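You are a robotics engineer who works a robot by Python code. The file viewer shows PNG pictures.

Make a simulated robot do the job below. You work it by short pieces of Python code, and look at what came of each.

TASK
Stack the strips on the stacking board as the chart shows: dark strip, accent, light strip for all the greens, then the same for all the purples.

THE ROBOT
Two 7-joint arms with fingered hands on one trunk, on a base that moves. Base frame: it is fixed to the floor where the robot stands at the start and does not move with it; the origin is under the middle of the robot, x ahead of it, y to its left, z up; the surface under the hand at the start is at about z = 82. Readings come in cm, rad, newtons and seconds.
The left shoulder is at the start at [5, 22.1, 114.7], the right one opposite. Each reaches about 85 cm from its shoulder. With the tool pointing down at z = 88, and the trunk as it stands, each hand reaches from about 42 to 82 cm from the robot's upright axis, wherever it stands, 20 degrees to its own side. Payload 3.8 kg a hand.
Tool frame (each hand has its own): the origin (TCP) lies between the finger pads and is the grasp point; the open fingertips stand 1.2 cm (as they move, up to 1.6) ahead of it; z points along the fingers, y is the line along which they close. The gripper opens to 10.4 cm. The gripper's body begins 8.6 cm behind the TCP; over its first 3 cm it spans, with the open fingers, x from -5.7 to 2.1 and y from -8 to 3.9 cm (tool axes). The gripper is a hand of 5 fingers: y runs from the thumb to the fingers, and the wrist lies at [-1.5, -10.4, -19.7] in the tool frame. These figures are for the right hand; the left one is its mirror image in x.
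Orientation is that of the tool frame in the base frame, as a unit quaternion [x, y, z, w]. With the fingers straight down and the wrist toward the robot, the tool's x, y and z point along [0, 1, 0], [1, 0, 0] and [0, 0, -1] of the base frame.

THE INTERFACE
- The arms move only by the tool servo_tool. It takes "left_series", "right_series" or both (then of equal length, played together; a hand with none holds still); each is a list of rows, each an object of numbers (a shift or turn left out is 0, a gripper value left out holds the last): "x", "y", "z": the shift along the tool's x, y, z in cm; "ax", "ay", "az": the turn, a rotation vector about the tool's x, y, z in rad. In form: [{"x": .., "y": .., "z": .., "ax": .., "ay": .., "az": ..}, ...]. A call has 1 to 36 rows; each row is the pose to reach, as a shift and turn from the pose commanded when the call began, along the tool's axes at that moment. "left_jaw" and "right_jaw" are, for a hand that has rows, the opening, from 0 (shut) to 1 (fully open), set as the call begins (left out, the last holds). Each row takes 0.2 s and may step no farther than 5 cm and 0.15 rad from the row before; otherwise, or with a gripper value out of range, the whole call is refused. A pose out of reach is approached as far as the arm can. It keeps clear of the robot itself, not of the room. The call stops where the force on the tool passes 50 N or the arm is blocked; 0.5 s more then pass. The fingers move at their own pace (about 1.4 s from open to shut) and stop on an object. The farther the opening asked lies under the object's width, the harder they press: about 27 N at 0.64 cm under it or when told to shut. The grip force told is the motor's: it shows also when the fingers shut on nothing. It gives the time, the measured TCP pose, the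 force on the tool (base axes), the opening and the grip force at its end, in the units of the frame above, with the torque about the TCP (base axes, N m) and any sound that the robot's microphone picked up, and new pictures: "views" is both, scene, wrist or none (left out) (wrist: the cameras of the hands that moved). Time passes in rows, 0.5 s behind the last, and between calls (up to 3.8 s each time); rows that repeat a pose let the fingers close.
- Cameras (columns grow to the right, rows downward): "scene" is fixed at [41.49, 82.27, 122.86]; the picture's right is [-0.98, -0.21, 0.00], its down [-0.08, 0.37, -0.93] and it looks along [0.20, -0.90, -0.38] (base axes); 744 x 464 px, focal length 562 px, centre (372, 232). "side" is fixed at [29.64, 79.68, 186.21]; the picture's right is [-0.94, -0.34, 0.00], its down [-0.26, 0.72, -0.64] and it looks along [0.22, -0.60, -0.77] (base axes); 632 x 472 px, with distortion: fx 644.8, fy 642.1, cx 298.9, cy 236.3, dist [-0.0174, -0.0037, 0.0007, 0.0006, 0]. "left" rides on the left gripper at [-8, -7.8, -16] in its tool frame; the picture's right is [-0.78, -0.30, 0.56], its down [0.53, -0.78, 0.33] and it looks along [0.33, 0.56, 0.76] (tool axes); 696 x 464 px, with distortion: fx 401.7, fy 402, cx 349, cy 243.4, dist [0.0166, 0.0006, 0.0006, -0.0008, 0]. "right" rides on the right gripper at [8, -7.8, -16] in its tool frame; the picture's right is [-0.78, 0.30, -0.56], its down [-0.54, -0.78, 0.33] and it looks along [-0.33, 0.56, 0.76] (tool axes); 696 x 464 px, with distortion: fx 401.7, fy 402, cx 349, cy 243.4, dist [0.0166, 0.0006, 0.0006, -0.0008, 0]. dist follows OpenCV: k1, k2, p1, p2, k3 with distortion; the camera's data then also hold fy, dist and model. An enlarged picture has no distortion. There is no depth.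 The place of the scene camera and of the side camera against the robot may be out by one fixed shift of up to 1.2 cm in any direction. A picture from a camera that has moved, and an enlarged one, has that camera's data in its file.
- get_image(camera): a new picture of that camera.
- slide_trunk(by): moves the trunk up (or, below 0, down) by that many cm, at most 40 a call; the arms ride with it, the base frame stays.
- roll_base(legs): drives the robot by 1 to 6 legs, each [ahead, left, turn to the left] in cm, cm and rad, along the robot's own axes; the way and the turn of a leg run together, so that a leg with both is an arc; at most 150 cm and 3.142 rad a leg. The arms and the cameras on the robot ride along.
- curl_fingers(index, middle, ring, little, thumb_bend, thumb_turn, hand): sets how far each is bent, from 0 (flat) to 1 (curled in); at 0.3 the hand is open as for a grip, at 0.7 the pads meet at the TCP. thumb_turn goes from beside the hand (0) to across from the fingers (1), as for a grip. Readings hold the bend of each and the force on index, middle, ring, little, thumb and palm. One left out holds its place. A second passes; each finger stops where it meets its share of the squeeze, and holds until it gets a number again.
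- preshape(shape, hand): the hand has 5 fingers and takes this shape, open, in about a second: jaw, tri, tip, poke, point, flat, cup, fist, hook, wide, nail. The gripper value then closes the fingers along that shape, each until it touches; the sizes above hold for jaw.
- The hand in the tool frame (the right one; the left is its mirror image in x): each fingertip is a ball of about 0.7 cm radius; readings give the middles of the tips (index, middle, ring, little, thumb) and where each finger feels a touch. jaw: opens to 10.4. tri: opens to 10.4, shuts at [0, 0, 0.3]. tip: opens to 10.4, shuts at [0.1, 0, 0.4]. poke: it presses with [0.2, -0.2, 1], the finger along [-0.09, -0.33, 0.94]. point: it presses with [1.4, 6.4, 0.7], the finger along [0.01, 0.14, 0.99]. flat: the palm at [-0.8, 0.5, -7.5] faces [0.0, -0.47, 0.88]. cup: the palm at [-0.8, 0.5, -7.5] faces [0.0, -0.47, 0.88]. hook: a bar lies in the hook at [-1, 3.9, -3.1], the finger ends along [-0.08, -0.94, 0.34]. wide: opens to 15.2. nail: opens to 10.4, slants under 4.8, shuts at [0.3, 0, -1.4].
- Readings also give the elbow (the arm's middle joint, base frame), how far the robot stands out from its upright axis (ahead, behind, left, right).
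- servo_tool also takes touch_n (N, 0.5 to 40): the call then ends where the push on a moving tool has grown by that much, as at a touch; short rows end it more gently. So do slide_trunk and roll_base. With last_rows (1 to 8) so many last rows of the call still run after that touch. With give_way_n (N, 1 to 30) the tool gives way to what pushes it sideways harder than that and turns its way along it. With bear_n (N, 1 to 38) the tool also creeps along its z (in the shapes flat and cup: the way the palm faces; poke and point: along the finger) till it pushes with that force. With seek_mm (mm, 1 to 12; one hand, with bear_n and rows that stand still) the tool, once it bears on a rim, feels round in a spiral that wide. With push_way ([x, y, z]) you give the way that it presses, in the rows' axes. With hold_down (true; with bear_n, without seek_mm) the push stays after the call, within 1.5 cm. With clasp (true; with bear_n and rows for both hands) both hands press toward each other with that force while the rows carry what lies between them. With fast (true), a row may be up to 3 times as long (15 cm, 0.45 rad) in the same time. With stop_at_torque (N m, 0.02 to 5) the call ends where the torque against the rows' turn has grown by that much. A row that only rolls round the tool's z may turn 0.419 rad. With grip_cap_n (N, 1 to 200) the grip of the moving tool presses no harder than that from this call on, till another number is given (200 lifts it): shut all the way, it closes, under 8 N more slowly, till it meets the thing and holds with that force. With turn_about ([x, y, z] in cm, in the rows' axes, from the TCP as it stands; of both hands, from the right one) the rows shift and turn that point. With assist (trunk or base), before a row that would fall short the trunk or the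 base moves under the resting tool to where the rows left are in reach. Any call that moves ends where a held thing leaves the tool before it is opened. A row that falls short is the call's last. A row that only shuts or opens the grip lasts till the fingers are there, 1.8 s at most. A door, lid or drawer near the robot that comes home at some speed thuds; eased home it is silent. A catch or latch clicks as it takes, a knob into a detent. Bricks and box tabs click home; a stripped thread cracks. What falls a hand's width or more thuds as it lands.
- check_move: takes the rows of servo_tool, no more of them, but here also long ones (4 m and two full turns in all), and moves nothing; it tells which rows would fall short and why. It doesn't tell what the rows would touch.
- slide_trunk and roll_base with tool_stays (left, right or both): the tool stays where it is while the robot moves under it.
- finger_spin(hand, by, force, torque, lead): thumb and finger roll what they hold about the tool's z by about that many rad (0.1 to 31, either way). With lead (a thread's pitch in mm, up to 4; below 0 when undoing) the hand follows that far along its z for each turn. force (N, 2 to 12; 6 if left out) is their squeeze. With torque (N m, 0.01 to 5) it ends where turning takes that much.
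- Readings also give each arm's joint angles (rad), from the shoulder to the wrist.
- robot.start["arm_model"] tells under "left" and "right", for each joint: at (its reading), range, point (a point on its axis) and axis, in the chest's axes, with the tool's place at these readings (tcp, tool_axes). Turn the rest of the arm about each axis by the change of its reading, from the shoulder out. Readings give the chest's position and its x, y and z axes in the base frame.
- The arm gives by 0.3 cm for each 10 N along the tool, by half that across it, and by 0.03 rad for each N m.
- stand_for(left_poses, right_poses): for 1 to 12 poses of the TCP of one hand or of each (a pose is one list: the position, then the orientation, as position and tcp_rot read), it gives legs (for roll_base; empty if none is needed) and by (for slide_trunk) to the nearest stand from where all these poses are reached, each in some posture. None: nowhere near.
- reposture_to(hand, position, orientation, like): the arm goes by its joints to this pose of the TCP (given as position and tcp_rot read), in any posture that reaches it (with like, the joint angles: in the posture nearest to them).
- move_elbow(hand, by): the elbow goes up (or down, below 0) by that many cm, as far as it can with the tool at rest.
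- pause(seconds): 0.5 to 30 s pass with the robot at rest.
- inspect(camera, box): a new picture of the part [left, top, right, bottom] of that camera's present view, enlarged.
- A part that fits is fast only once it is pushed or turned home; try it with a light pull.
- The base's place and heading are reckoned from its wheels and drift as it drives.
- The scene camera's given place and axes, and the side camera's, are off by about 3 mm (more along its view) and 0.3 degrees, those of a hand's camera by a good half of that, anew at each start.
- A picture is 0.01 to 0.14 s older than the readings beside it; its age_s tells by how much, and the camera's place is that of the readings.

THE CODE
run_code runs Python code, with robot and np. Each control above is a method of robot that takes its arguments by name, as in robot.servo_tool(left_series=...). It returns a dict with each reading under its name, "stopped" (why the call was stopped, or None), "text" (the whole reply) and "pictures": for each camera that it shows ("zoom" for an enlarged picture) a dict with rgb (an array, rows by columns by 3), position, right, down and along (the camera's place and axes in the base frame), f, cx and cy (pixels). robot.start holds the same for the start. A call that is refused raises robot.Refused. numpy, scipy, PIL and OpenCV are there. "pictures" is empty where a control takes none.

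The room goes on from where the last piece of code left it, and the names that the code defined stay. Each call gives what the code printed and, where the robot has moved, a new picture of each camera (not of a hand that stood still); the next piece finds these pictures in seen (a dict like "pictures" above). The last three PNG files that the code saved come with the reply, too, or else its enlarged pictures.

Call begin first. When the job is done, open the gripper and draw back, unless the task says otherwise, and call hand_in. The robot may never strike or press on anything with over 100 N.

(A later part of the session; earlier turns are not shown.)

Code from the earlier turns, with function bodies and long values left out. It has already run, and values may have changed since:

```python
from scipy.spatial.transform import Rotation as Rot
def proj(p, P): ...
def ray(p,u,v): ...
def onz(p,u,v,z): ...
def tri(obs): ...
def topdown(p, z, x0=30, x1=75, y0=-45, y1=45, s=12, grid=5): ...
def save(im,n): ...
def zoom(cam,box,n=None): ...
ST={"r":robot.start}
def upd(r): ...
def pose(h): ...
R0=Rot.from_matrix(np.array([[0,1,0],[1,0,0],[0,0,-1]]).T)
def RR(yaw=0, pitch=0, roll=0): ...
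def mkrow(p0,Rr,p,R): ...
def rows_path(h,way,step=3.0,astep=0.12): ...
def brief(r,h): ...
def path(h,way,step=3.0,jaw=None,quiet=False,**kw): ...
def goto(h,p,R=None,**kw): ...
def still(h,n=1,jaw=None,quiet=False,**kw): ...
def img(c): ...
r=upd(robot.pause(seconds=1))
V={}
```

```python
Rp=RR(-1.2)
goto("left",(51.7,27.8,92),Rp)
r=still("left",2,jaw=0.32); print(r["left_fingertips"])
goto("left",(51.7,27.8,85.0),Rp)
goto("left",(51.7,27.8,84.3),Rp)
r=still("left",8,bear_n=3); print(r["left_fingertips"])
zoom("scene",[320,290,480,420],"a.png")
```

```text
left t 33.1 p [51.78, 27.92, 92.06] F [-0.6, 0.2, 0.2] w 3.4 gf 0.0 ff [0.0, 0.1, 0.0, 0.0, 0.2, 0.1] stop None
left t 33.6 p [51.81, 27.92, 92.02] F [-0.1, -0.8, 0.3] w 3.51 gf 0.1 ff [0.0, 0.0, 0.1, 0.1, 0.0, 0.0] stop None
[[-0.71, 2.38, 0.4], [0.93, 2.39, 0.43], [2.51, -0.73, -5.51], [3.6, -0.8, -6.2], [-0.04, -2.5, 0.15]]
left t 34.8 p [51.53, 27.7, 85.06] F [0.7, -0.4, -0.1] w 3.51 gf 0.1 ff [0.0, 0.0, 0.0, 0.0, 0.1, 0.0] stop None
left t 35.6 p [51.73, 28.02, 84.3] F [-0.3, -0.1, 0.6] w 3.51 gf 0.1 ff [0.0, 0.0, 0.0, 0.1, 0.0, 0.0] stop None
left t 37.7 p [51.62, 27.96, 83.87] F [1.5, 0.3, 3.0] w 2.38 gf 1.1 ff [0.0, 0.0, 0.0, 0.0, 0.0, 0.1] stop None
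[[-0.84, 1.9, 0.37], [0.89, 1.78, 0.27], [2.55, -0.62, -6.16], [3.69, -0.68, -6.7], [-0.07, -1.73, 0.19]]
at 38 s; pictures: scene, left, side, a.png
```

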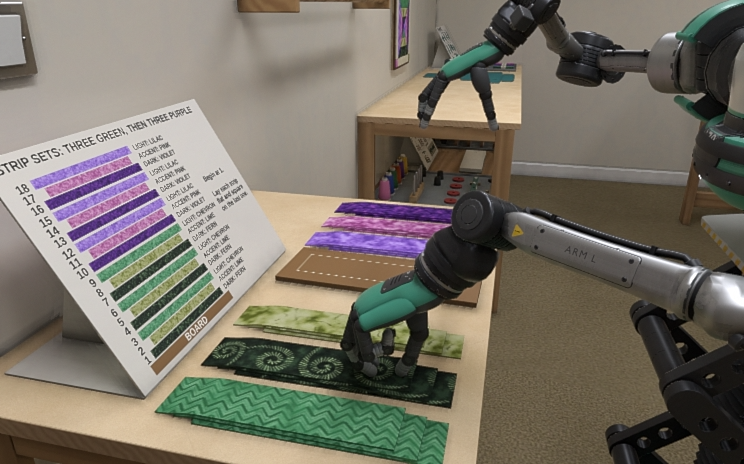

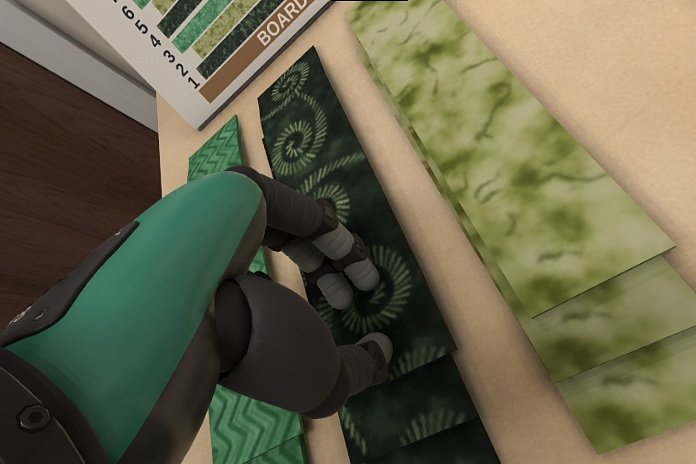

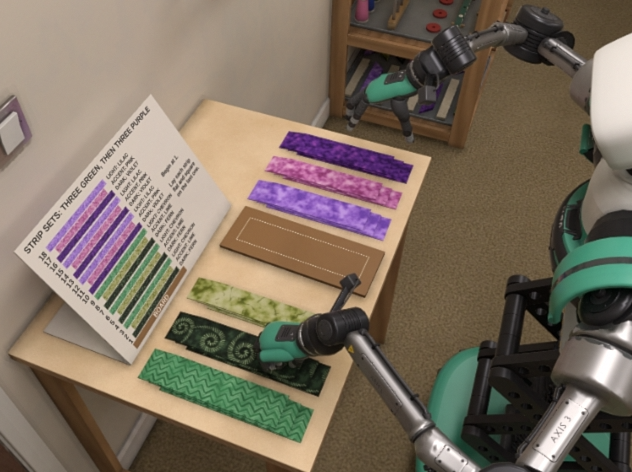

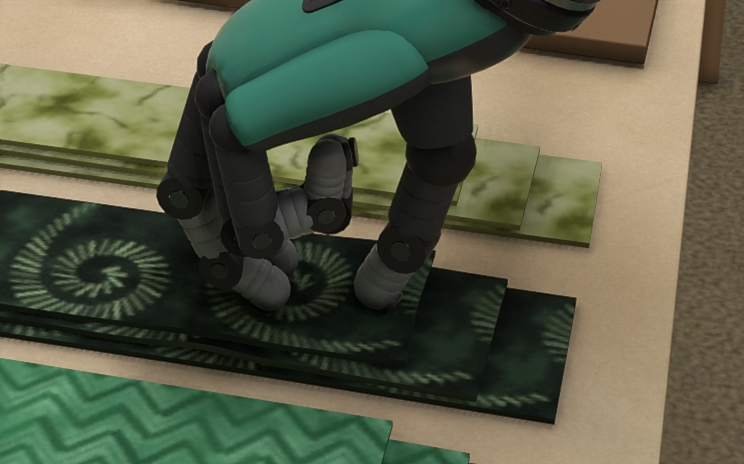

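```python
r=still("left",8,jaw=0.0,bear_n=3,grip_cap_n=10); print(r["left_fingertips"]); print(r["text"][-400:])
zoom("scene",[320,290,480,420],"a.png")
```

```text
left t 39.6 p [51.68, 27.91, 83.63] F [-0.7, -0.8, 2.5] w 1.24 gf 10.4 ff [0.1, 0.0, 0.0, 0.0, 0.0, 0.0] stop None
[[-0.83, 1.05, 0.3], [0.85, 1.03, 0.23], [2.48, -0.42, -6.62], [3.73, -0.6, -7.01], [-0.09, -0.59, 0.04]]
es: [1.546, 0.918, -1.093, 2.173, 1.077, -1.662, 1.115]
right_elbow: [24.81, -43.85, 112.73]
left joints allow a turn about the tool's z of: [3.491, -2.269]
trunk travel left (down, up): [-22.5, 23.1]
robot x, y, heading: [-0.2, -0.67, 0.001]
stands out: [56.9, 31.6, 55.8, 50.9]
chest position: [1.04, 0.04, 115.29]
chest axes: [[0.9901, 0.0, -0.1403], [0.0, 1.0, 0.0002], [0.1403, -0.0002, 0.9901]]
at 40 s; pictures: scene, left, side, a.png
```

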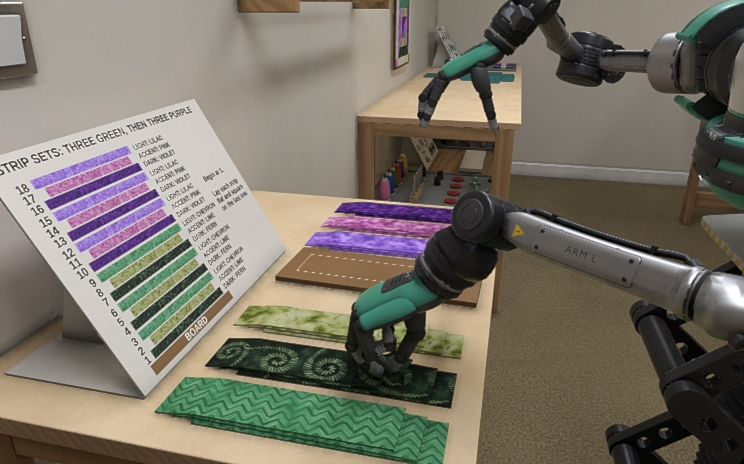

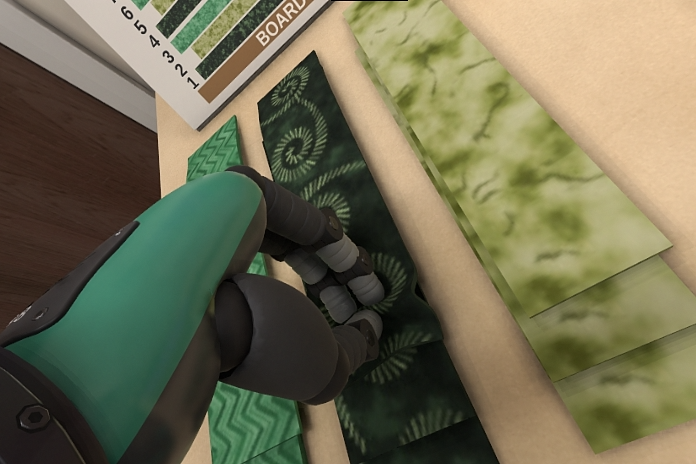

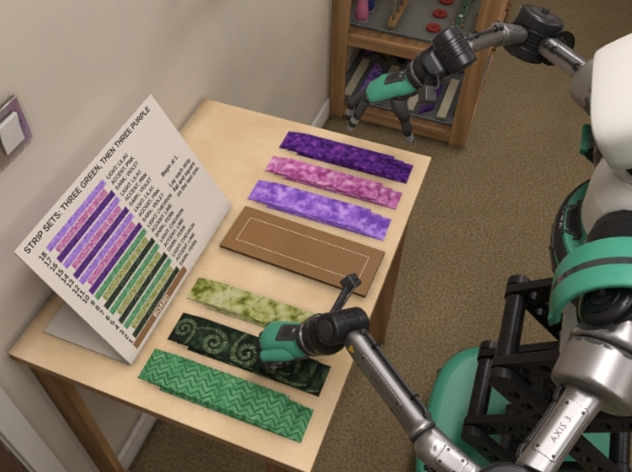

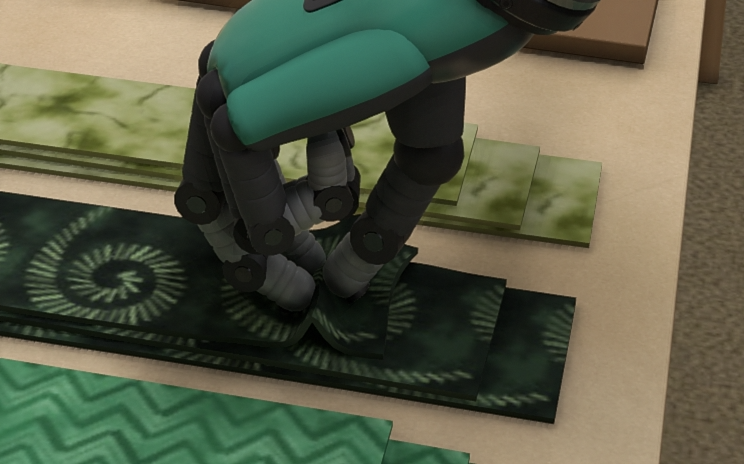

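```python
p,_=pose("left")
r=goto("left",p+[0.5,0,4],Rp,step=0.6); print(r["left_fingertips"])
zoom("scene",[280,260,480,420],"a.png")
```

```text
left t 41.3 p [52.05, 28.05, 87.59] F [0.2, 0.4, -0.8] w 1.09 gf 10.0 ff [0.0, 0.0, 0.1, 0.0, 0.0, 0.1] stop None
[[-0.83, 1.05, 0.3], [0.95, 0.87, 0.19], [2.48, -0.42, -6.62], [3.73, -0.6, -7.01], [-0.14, -0.54, 0.06]]
at 41 s; pictures: scene, left, side, a.png
```

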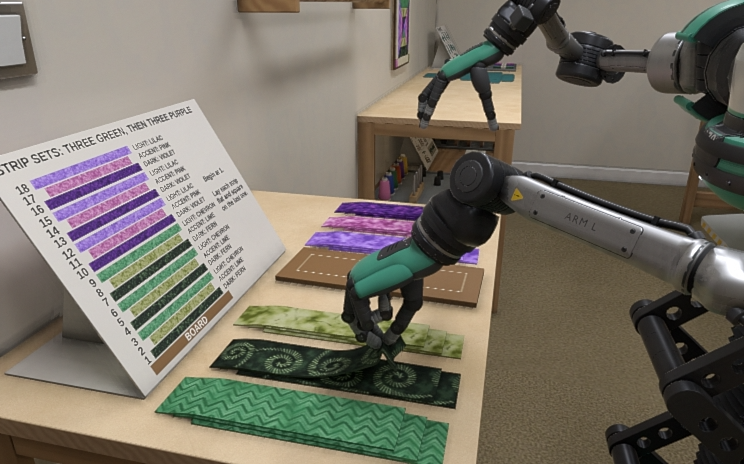

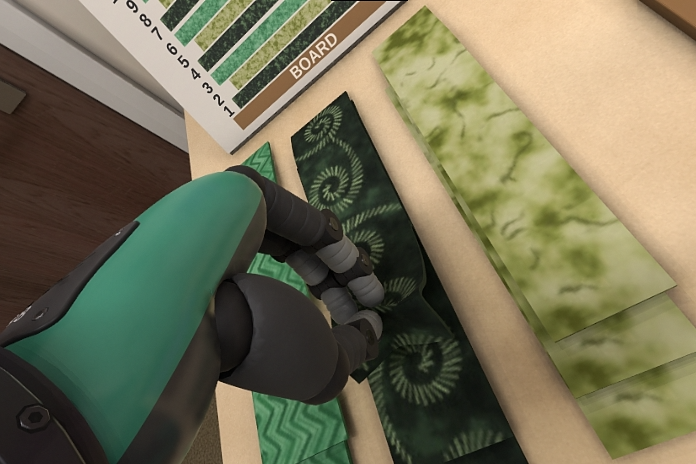

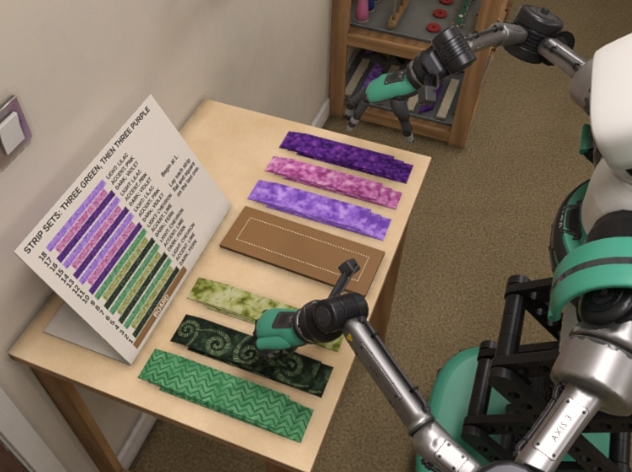

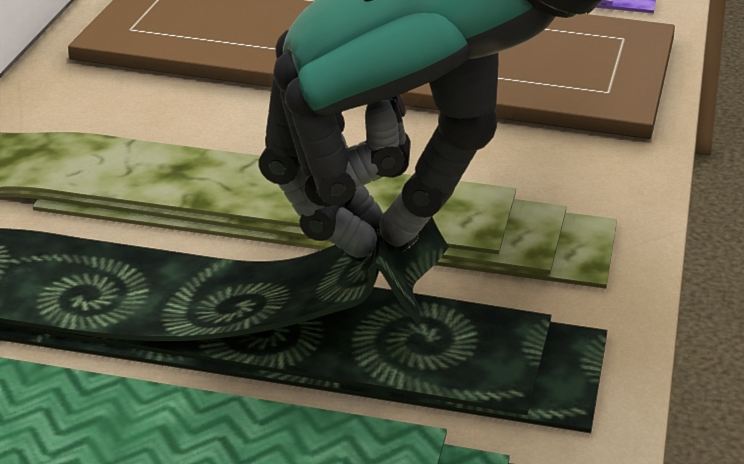

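```python
r=path("left",[((55,27.8,95),Rp),((60,27.7,103),Rp),((63,27.6,109),Rp)],step=1.2)
r=still("left",4)
zoom("scene",[150,50,550,420],"a.png")
```

```text
left t 46.1 p [63.03, 27.49, 109.17] F [0.4, -0.6, 0.0] w 1.09 gf 10.1 ff [0.1, 0.1, 0.1, 0.1, 0.0, 0.1] stop None
left t 46.9 p [63.03, 27.49, 109.17] F [-0.4, 0.1, 0.0] w 1.09 gf 9.4 ff [0.0, 0.0, 0.1, 0.0, 0.1, 0.0] stop None
at 47 s; pictures: scene, left, side, a.png
```

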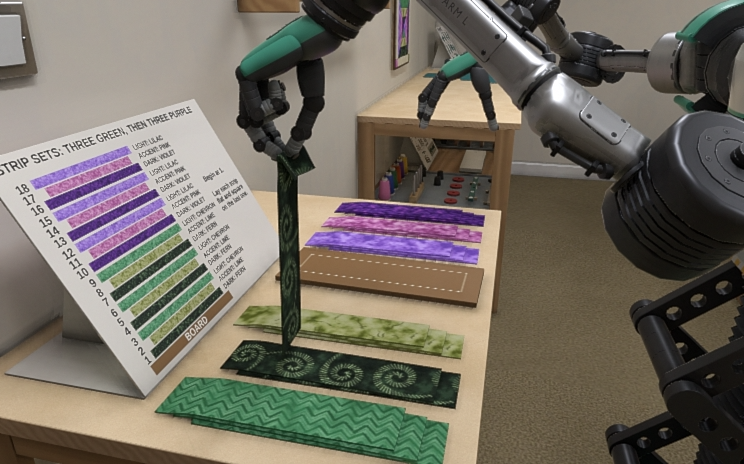

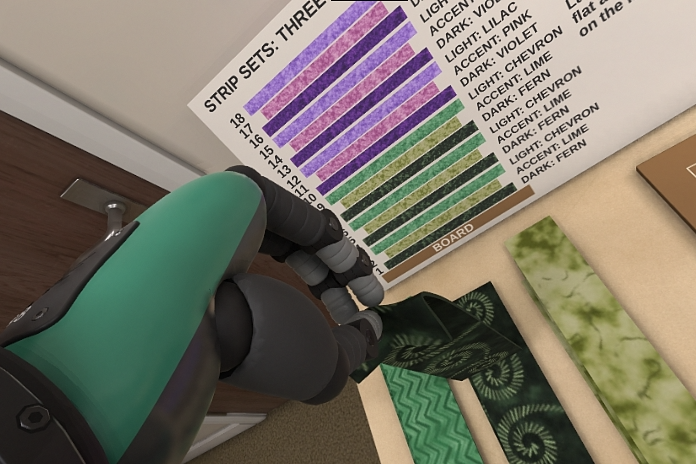

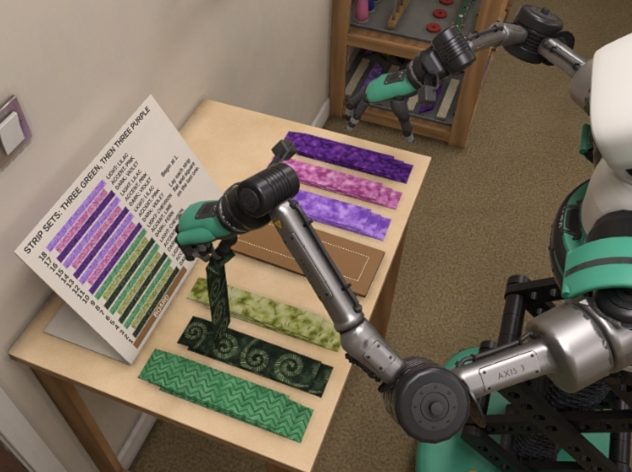

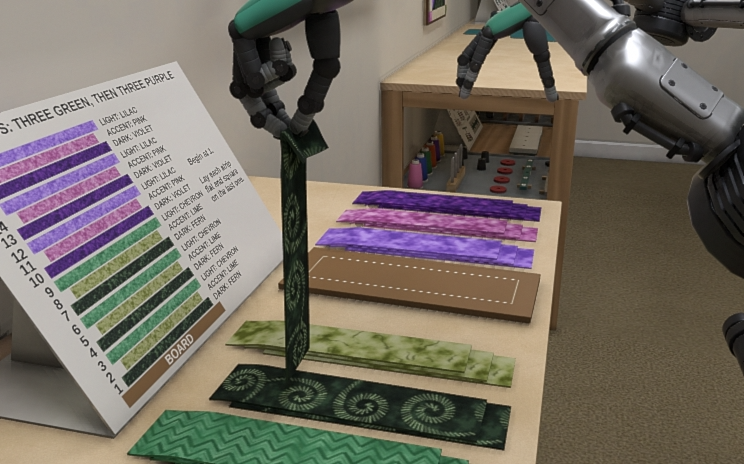

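```python
goto("right",(47,-33,108),R0)
YAW=-3.55
def liney(x): return 1.86+np.tan(np.radians(YAW))*(x-57.8)
Rl=RR(YAW)
r=path("left",[((63,27.6,110),Rp),((70.3,liney(70.3)+0.1,109),Rl)],step=1.5)
r=still("left",6)
za=zoom("scene",[220,200,380,310],"a.png")
zb=zoom("side",[180,170,340,290],"b.png")
zc=zoom("left",[330,230,570,390],"c.png")
```

```text
right t 52.1 p [46.9, -33.06, 108.37] F [-0.1, -0.5, 0.0] w 10.34 gf 0.0 ff [0.1, 0.1, 0.1, 0.0, 0.1, 0.0] stop None
left t 56.6 p [70.35, 1.14, 109.02] F [-0.1, 0.5, 0.1] w 1.09 gf 10.4 ff [0.0, 0.1, 0.1, 0.0, 0.0, 0.1] stop None
left t 57.8 p [70.34, 1.17, 109.01] F [0.5, 0.2, 0.0] w 1.09 gf 10.1 ff [0.0, 0.0, 0.1, 0.0, 0.1, 0.0] stop None
at 58 s; pictures: scene, right, left, side, a.png, b.png, c.png
```

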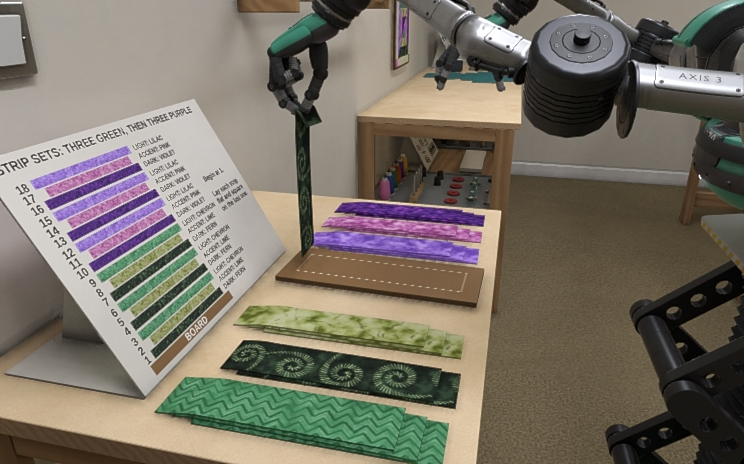

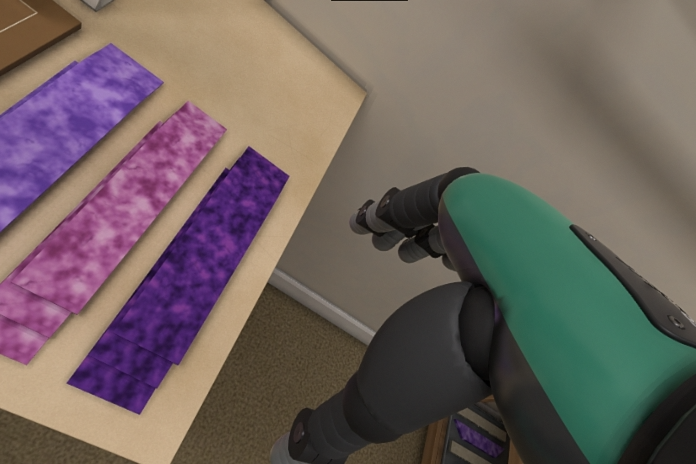

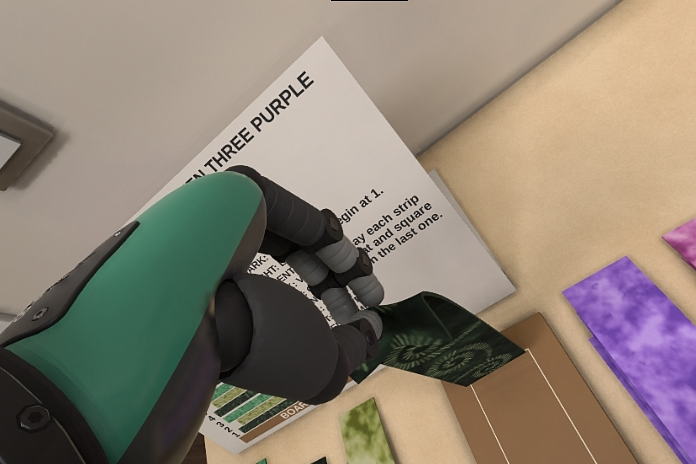

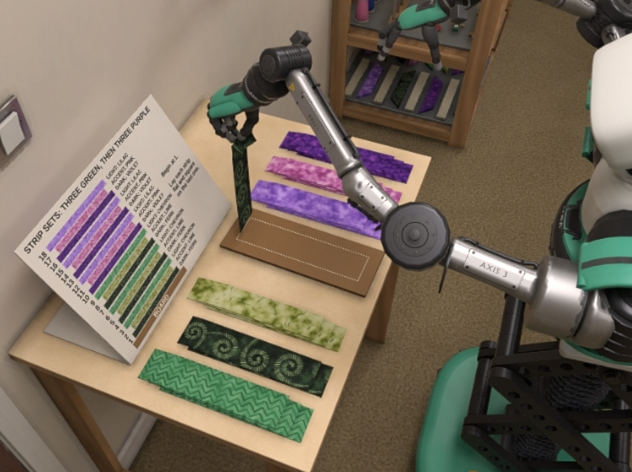

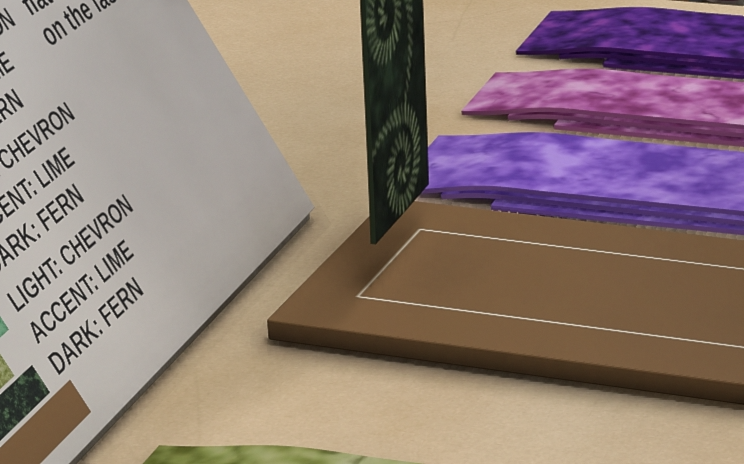

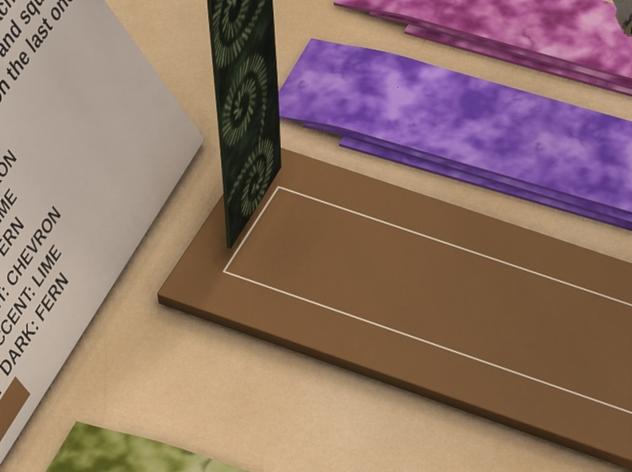

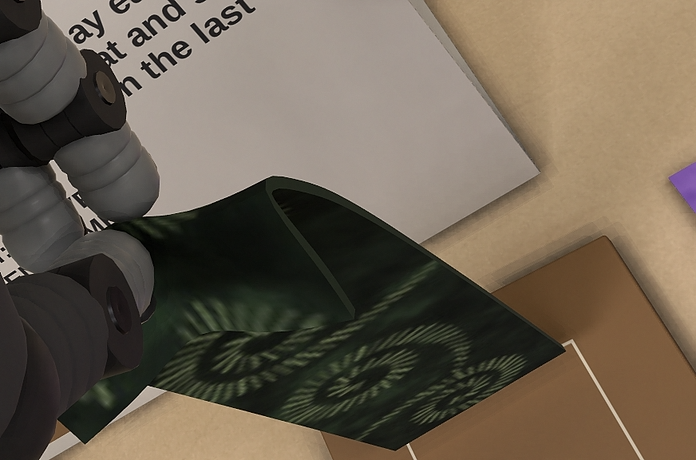

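```python
print(tri([(za,375,243),(zb,231,249),(zc,400,451)]))
print(tri([(za,429,184),(zb,282,166),(zc,566,351)]))
print(tri([(za,358,296),(zb,224,272)]), onz(za,358,296,83.05),onz(zb,224,272,83.05))
print(tri([(za,419,229),(zb,279,187),(zc,572,342)]), onz(za,419,229,83.05),onz(zb,279,187,83.05),onz(zc,572,342,83.05))
```

```text
(array([70.33,  4.37, 84.8 ]), [array([1.5, 0.6]), array([1.2, 0. ]), array([-2.8, -2.7])])
(array([70.31, -2.  , 84.62]), [array([-0.3, -0.6]), array([-2.,  0.]), array([3.4, 2.8])])
(array([71.15,  4.22, 82.41]), [array([2.5, 0.3]), array([-1.7, -0.2])]) [70.79  5.45 83.05] [70.8   4.67 83.05]
(array([70.82, -2.14, 82.53]), [array([ 1. , -1.3]), array([-4.4,  0.4]), array([5.6, 4.1])]) [70.44 -0.94 83.05] [70.39 -1.84 83.05] [70.91 -2.11 83.05]
at 58 s; pictures: none, as the robot has not moved
```

```python
SH=np.array([0.2,0.05,0.55])
def fix(p):
    q=dict(p); q["position"]=np.array(p["position"])+SH; return q
ZS=83.05; L=22.9; XE=70.8
def laypt(h,dl,zs,xe,L,dy=0.1):
    x=xe-(L-h+dl); return np.array([x,liney(x)+dy,zs+h+0.8])
way=[(laypt(L+0.5,0.5,ZS,XE,L),Rl,0.6),(laypt(L-0.2,0,ZS,XE,L),Rl,0.5),(laypt(22,1.2,ZS,XE,L),Rl,0.5),(laypt(20,2.0,ZS,XE,L),Rl,0.8),(laypt(16,2.3,ZS,XE,L),Rl,1.0)]
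r=path("left",way)
za=zoom("scene",[240,130,440,310],"a.png")
zc=img("left"); save(topdown(zc,83.25,38,80,-15,20,s=20),"b.png")
```

```text
left t 63.5 p [61.5, 1.76, 99.89] F [-0.8, 0.3, -0.2] w 1.09 gf 9.8 ff [0.0, 0.1, 0.1, 0.1, 0.0, 0.1] stop None
at 64 s; pictures: scene, left, side, a.png, b.png
```

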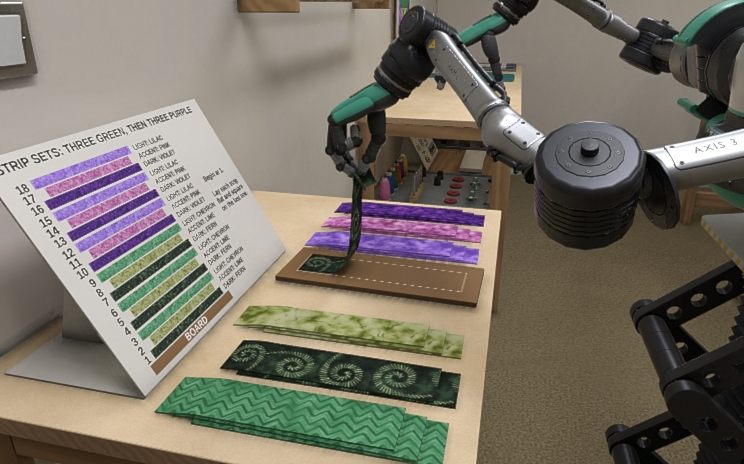

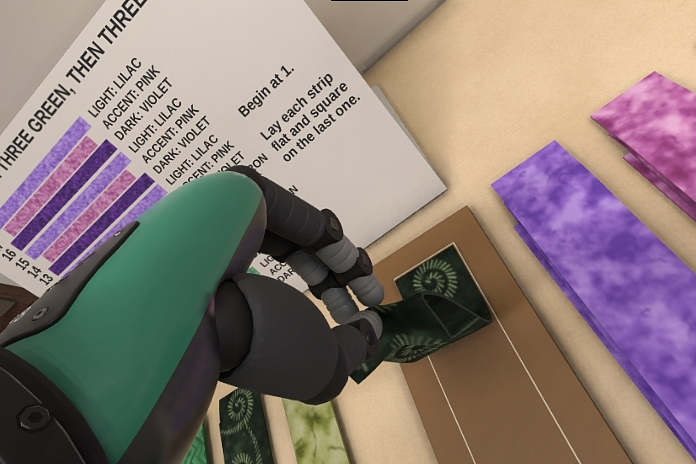

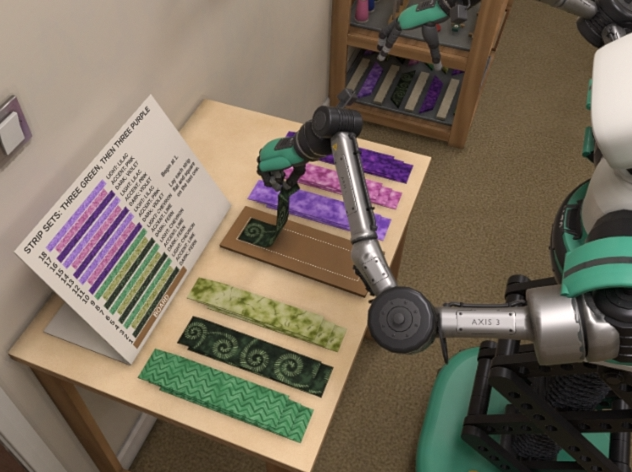

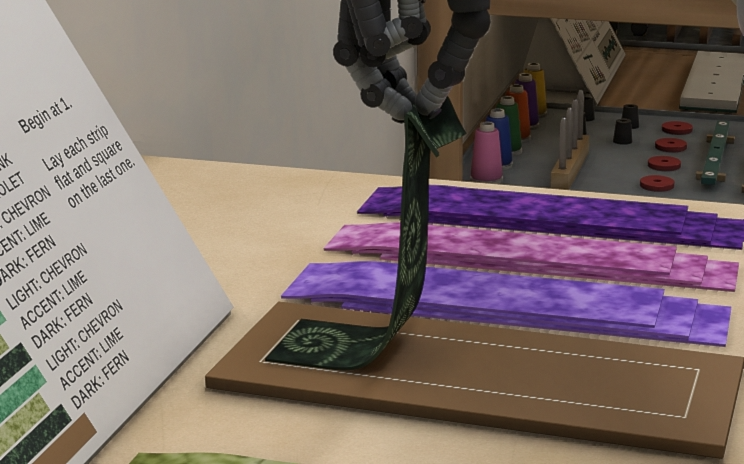

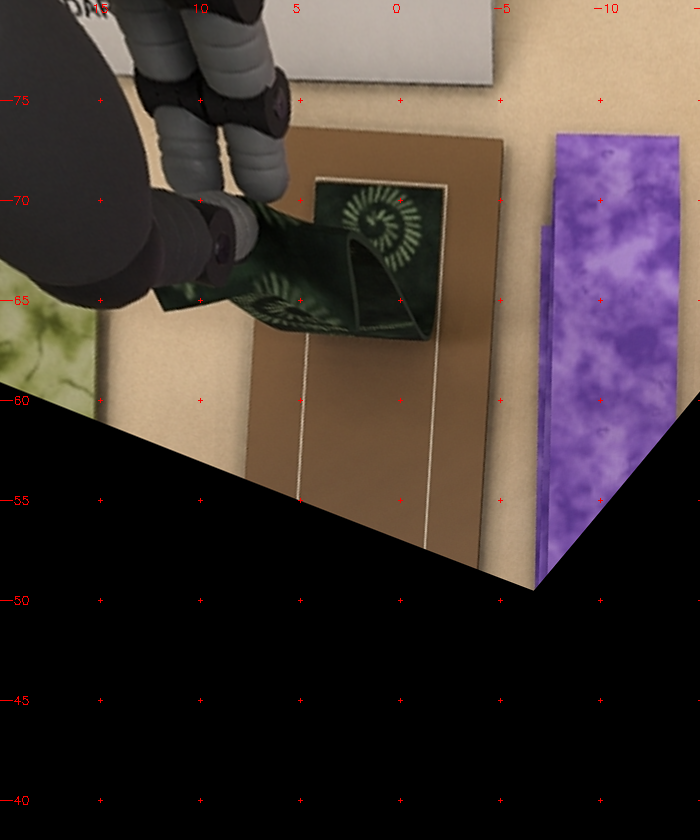

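```python
way=[(laypt(h,dl,ZS,XE,L),Rl,1.0) for h,dl in [(10,2.1),(6,1.7),(4.3,1.4),(3.2,1.1)]]
r=path("left",way)
za=zoom("scene",[290,190,490,320],"a.png")
zc=img("left"); save(topdown(zc,83.25,38,80,-15,20,s=20),"b.png")
```

```text
left t 67.8 p [50.04, 2.43, 87.03] F [0.7, -0.6, 0.2] w 1.09 gf 10.0 ff [0.0, 0.0, 0.1, 0.1, 0.1, 0.0] stop None
at 68 s; pictures: scene, left, side, a.png, b.png
```

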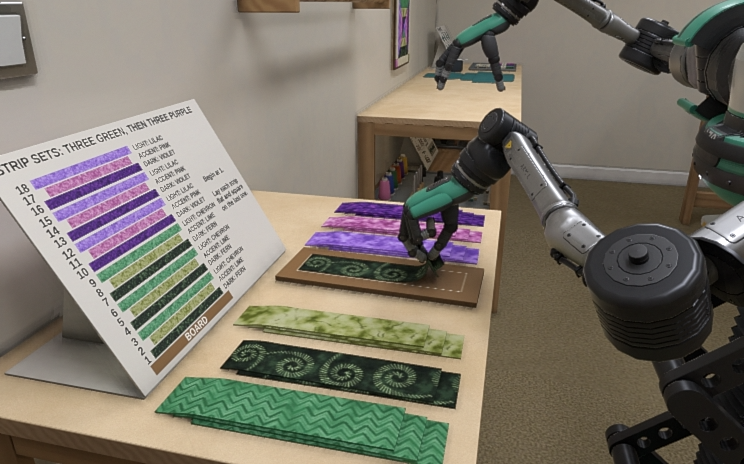

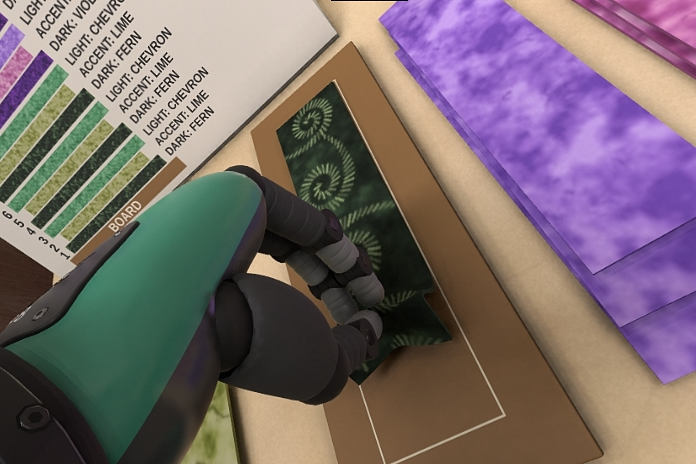

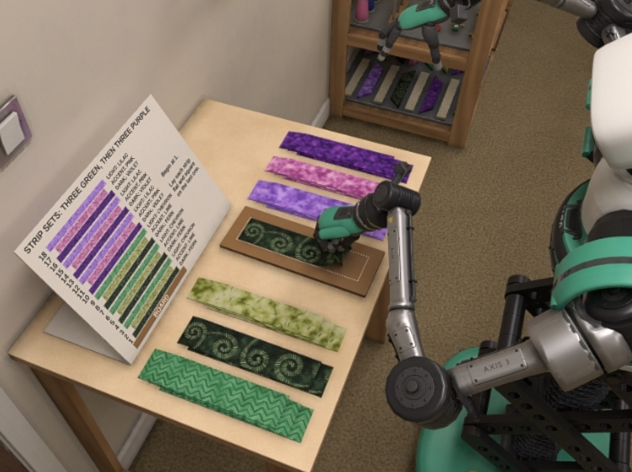

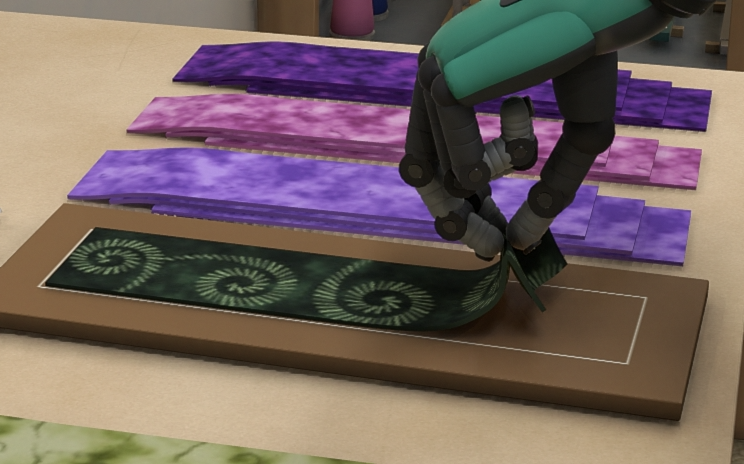

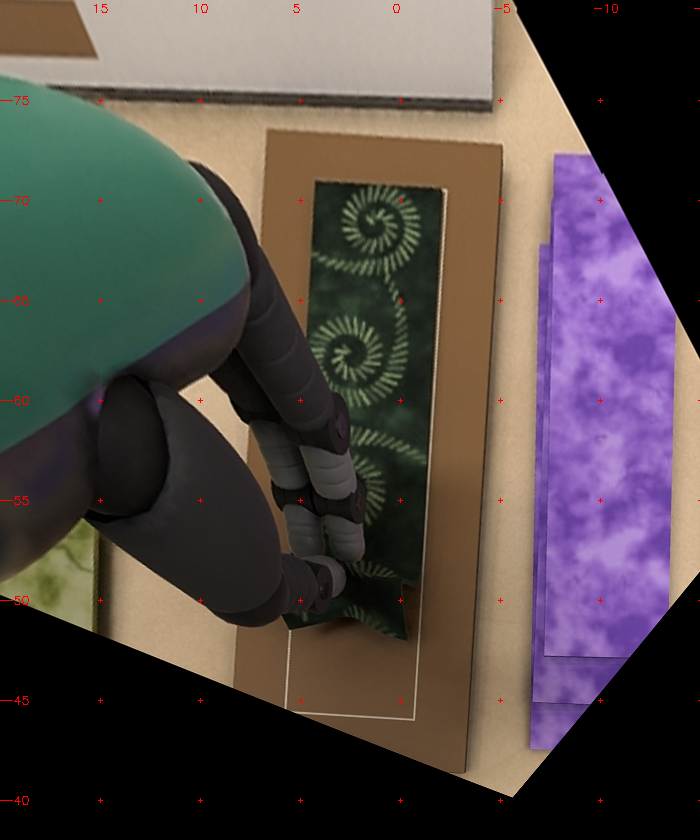

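```python
r=goto("left",laypt(2.6,0.9,ZS,XE,L),Rl,step=0.4)
r=still("left",5,jaw=0.35)
za=zoom("scene",[290,190,490,320],"a.png")
goto("left",(49,2.5,93),Rl)
goto("left",(48,12,103),R0)
zc=img("left"); save(topdown(zc,83.25,38,80,-15,20,s=20),"b.png")
za=zoom("scene",[270,220,490,320],"c.png")
```

```text
left t 68.7 p [49.59, 2.5, 86.53] F [-0.4, 0.6, 0.8] w 1.09 gf 9.9 ff [0.0, 0.0, 0.0, 0.0, 0.0, 0.0] stop None
left t 70.4 p [49.59, 2.5, 86.52] F [-1.3, -1.2, -0.1] w 3.79 gf 0.1 ff [0.0, 0.1, 0.1, 0.0, 0.0, 0.0] stop None
left t 71.5 p [49.07, 2.34, 92.8] F [0.2, 0.5, -0.2] w 3.79 gf 0.1 ff [0.1, 0.0, 0.1, 0.0, 0.1, 0.0] stop None
left t 73.0 p [47.9, 12.37, 103.16] F [-0.1, -0.6, 0.1] w 3.79 gf 0.0 ff [0.0, 0.1, 0.1, 0.1, 0.0, 0.0] stop None
at 73 s; pictures: scene, left, side, a.png, b.png, c.png
```

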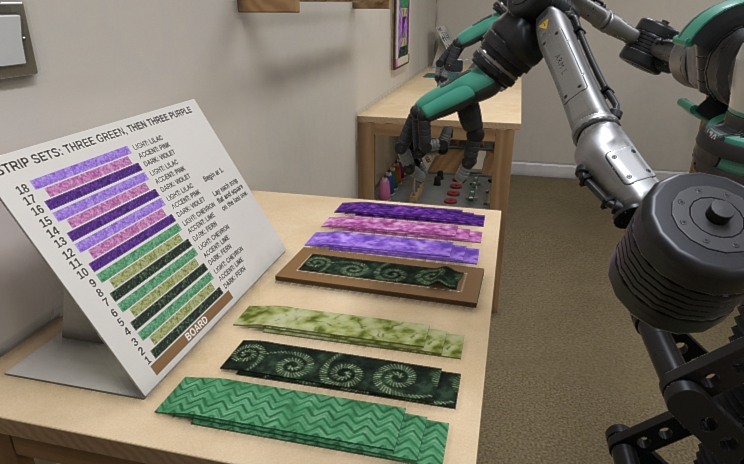

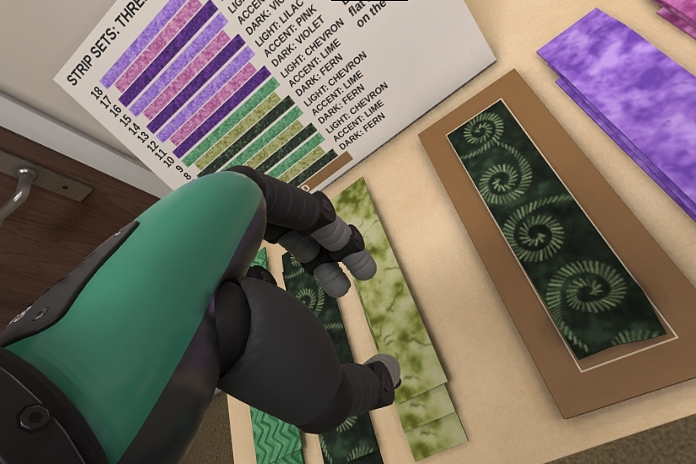

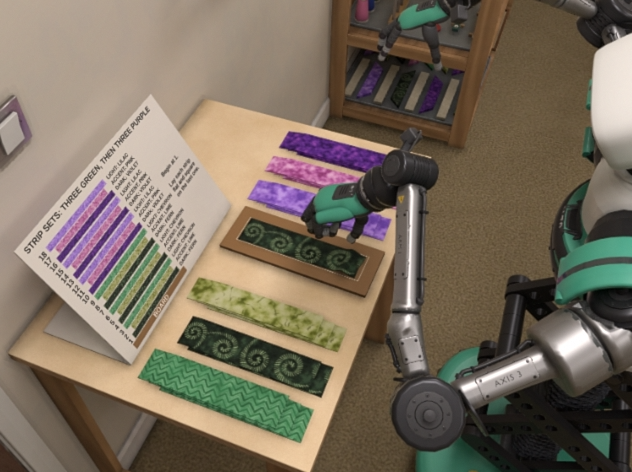

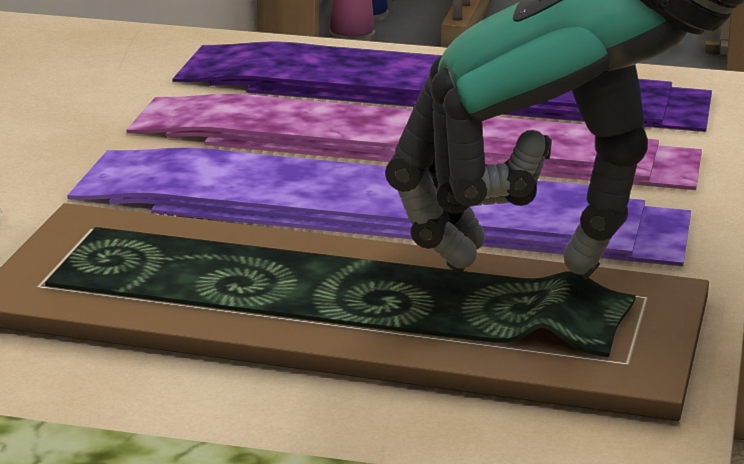

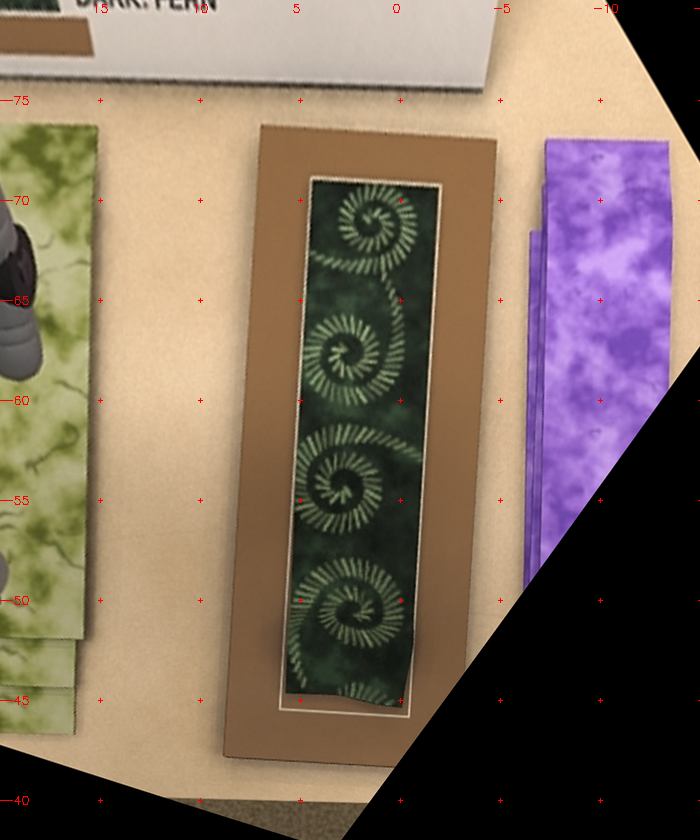

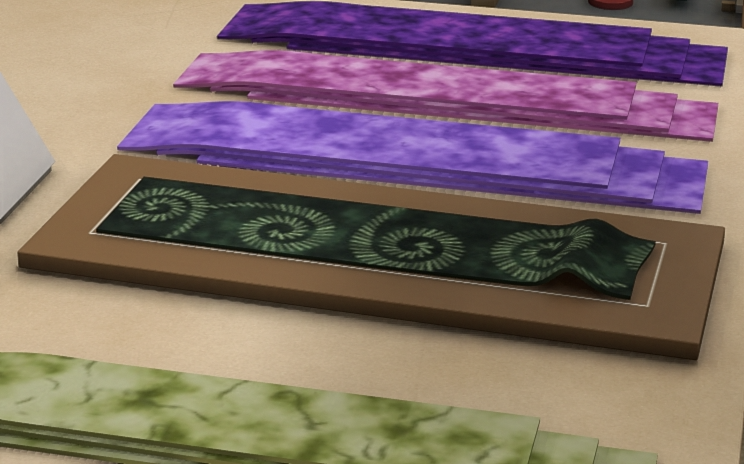

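```python
za=zoom("scene",[380,240,490,310],"a.png")
upd(robot.pause(seconds=8))
za=zoom("scene",[380,240,490,310],"b.png")
za=zoom("left",[520,250,696,390],"c.png")
```

```text
at 81 s; pictures: scene, side, a.png, b.png, c.png
```

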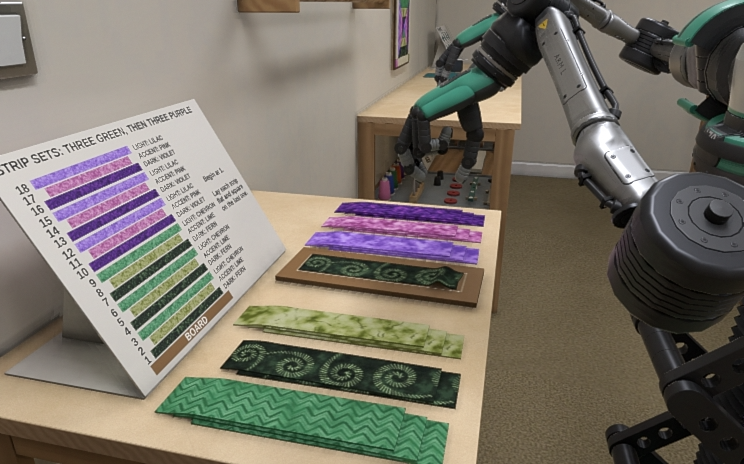

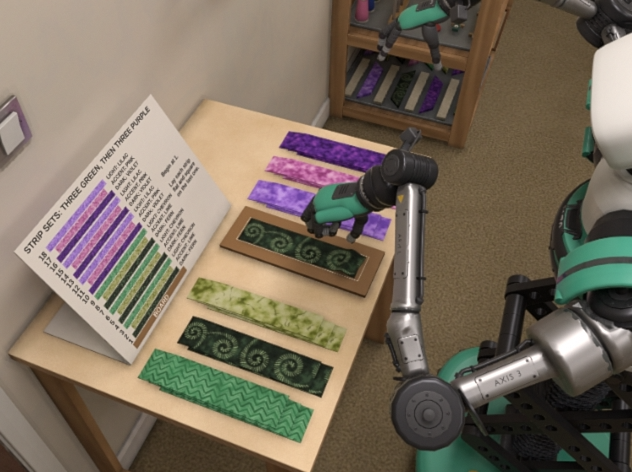

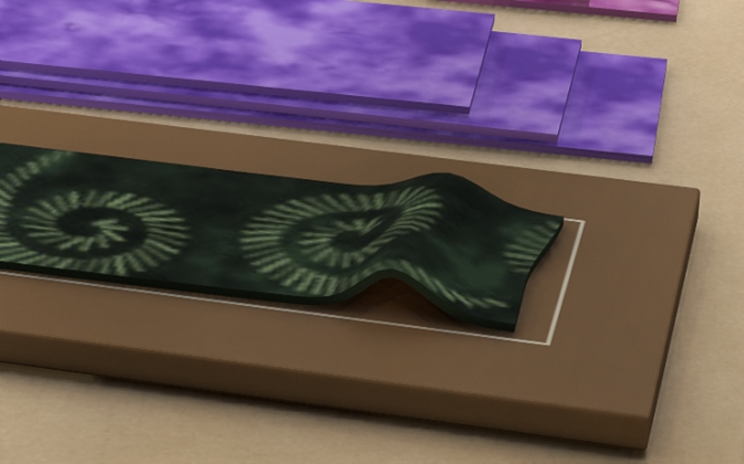

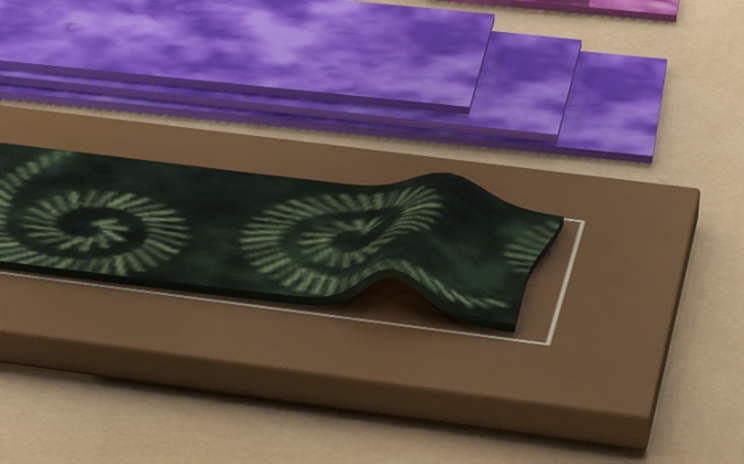

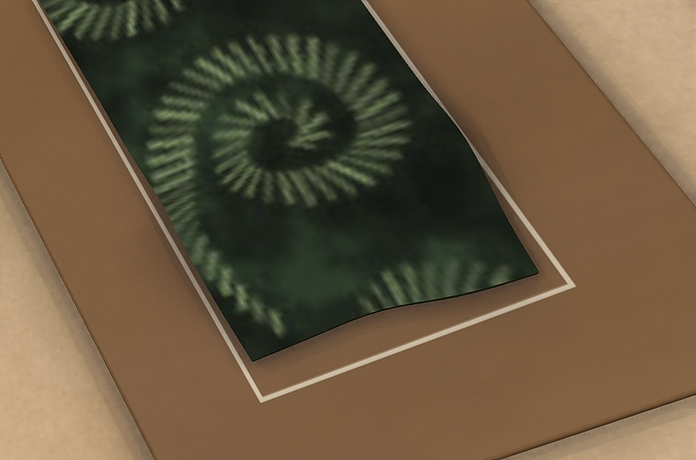

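```python
print(onz(za,470,140,84.1))
goto("left",(47.8,liney(47.8),90),Rl,jaw=0.08)
r=goto("left",(47.8,liney(47.8),85.8),Rl); print(r["left_fingertips"])
r=goto("left",(47.8,liney(47.8),84.7),Rl,step=0.3)
r=still("left",6,bear_n=3)
za=zoom("scene",[380,240,490,310],"a.png")
r=goto("left",(47.8,liney(47.8),90),Rl,step=1)
za=zoom("scene",[380,240,490,310],"b.png")
```

```text
[47.51 -0.58 84.1 ]
left t 82.6 p [47.57, 2.13, 89.89] F [-0.5, 0.0, 0.8] w 0.8 gf 0.1 ff [0.0, 0.0, 0.0, 0.0, 0.0, 0.1] stop None
left t 83.5 p [47.89, 2.52, 85.96] F [1.0, -0.7, -0.2] w 0.81 gf 0.0 ff [0.0, 0.1, 0.1, 0.1, 0.1, 0.0] stop None
[[-0.83, 1.14, 0.43], [0.9, 1.14, 0.39], [2.53, -0.66, -5.54], [3.59, -0.8, -6.25], [0.0, -1.21, 0.29]]
left t 84.8 p [47.84, 2.61, 84.72] F [-0.1, 0.5, -0.7] w 0.81 gf 0.1 ff [0.0, 0.0, 0.1, 0.1, 0.0, 0.0] stop None
left t 86.2 p [48.03, 2.64, 84.47] F [-0.1, 0.5, 2.8] w 0.77 gf 0.2 ff [0.0, 0.1, 0.0, 0.0, 0.1, 0.0] stop None
left t 87.9 p [47.72, 2.58, 89.9] F [0.7, -0.1, 0.0] w 0.75 gf 0.0 ff [0.0, 0.1, 0.0, 0.1, 0.0, 0.0] stop None
at 88 s; pictures: scene, left, side, a.png, b.png
```

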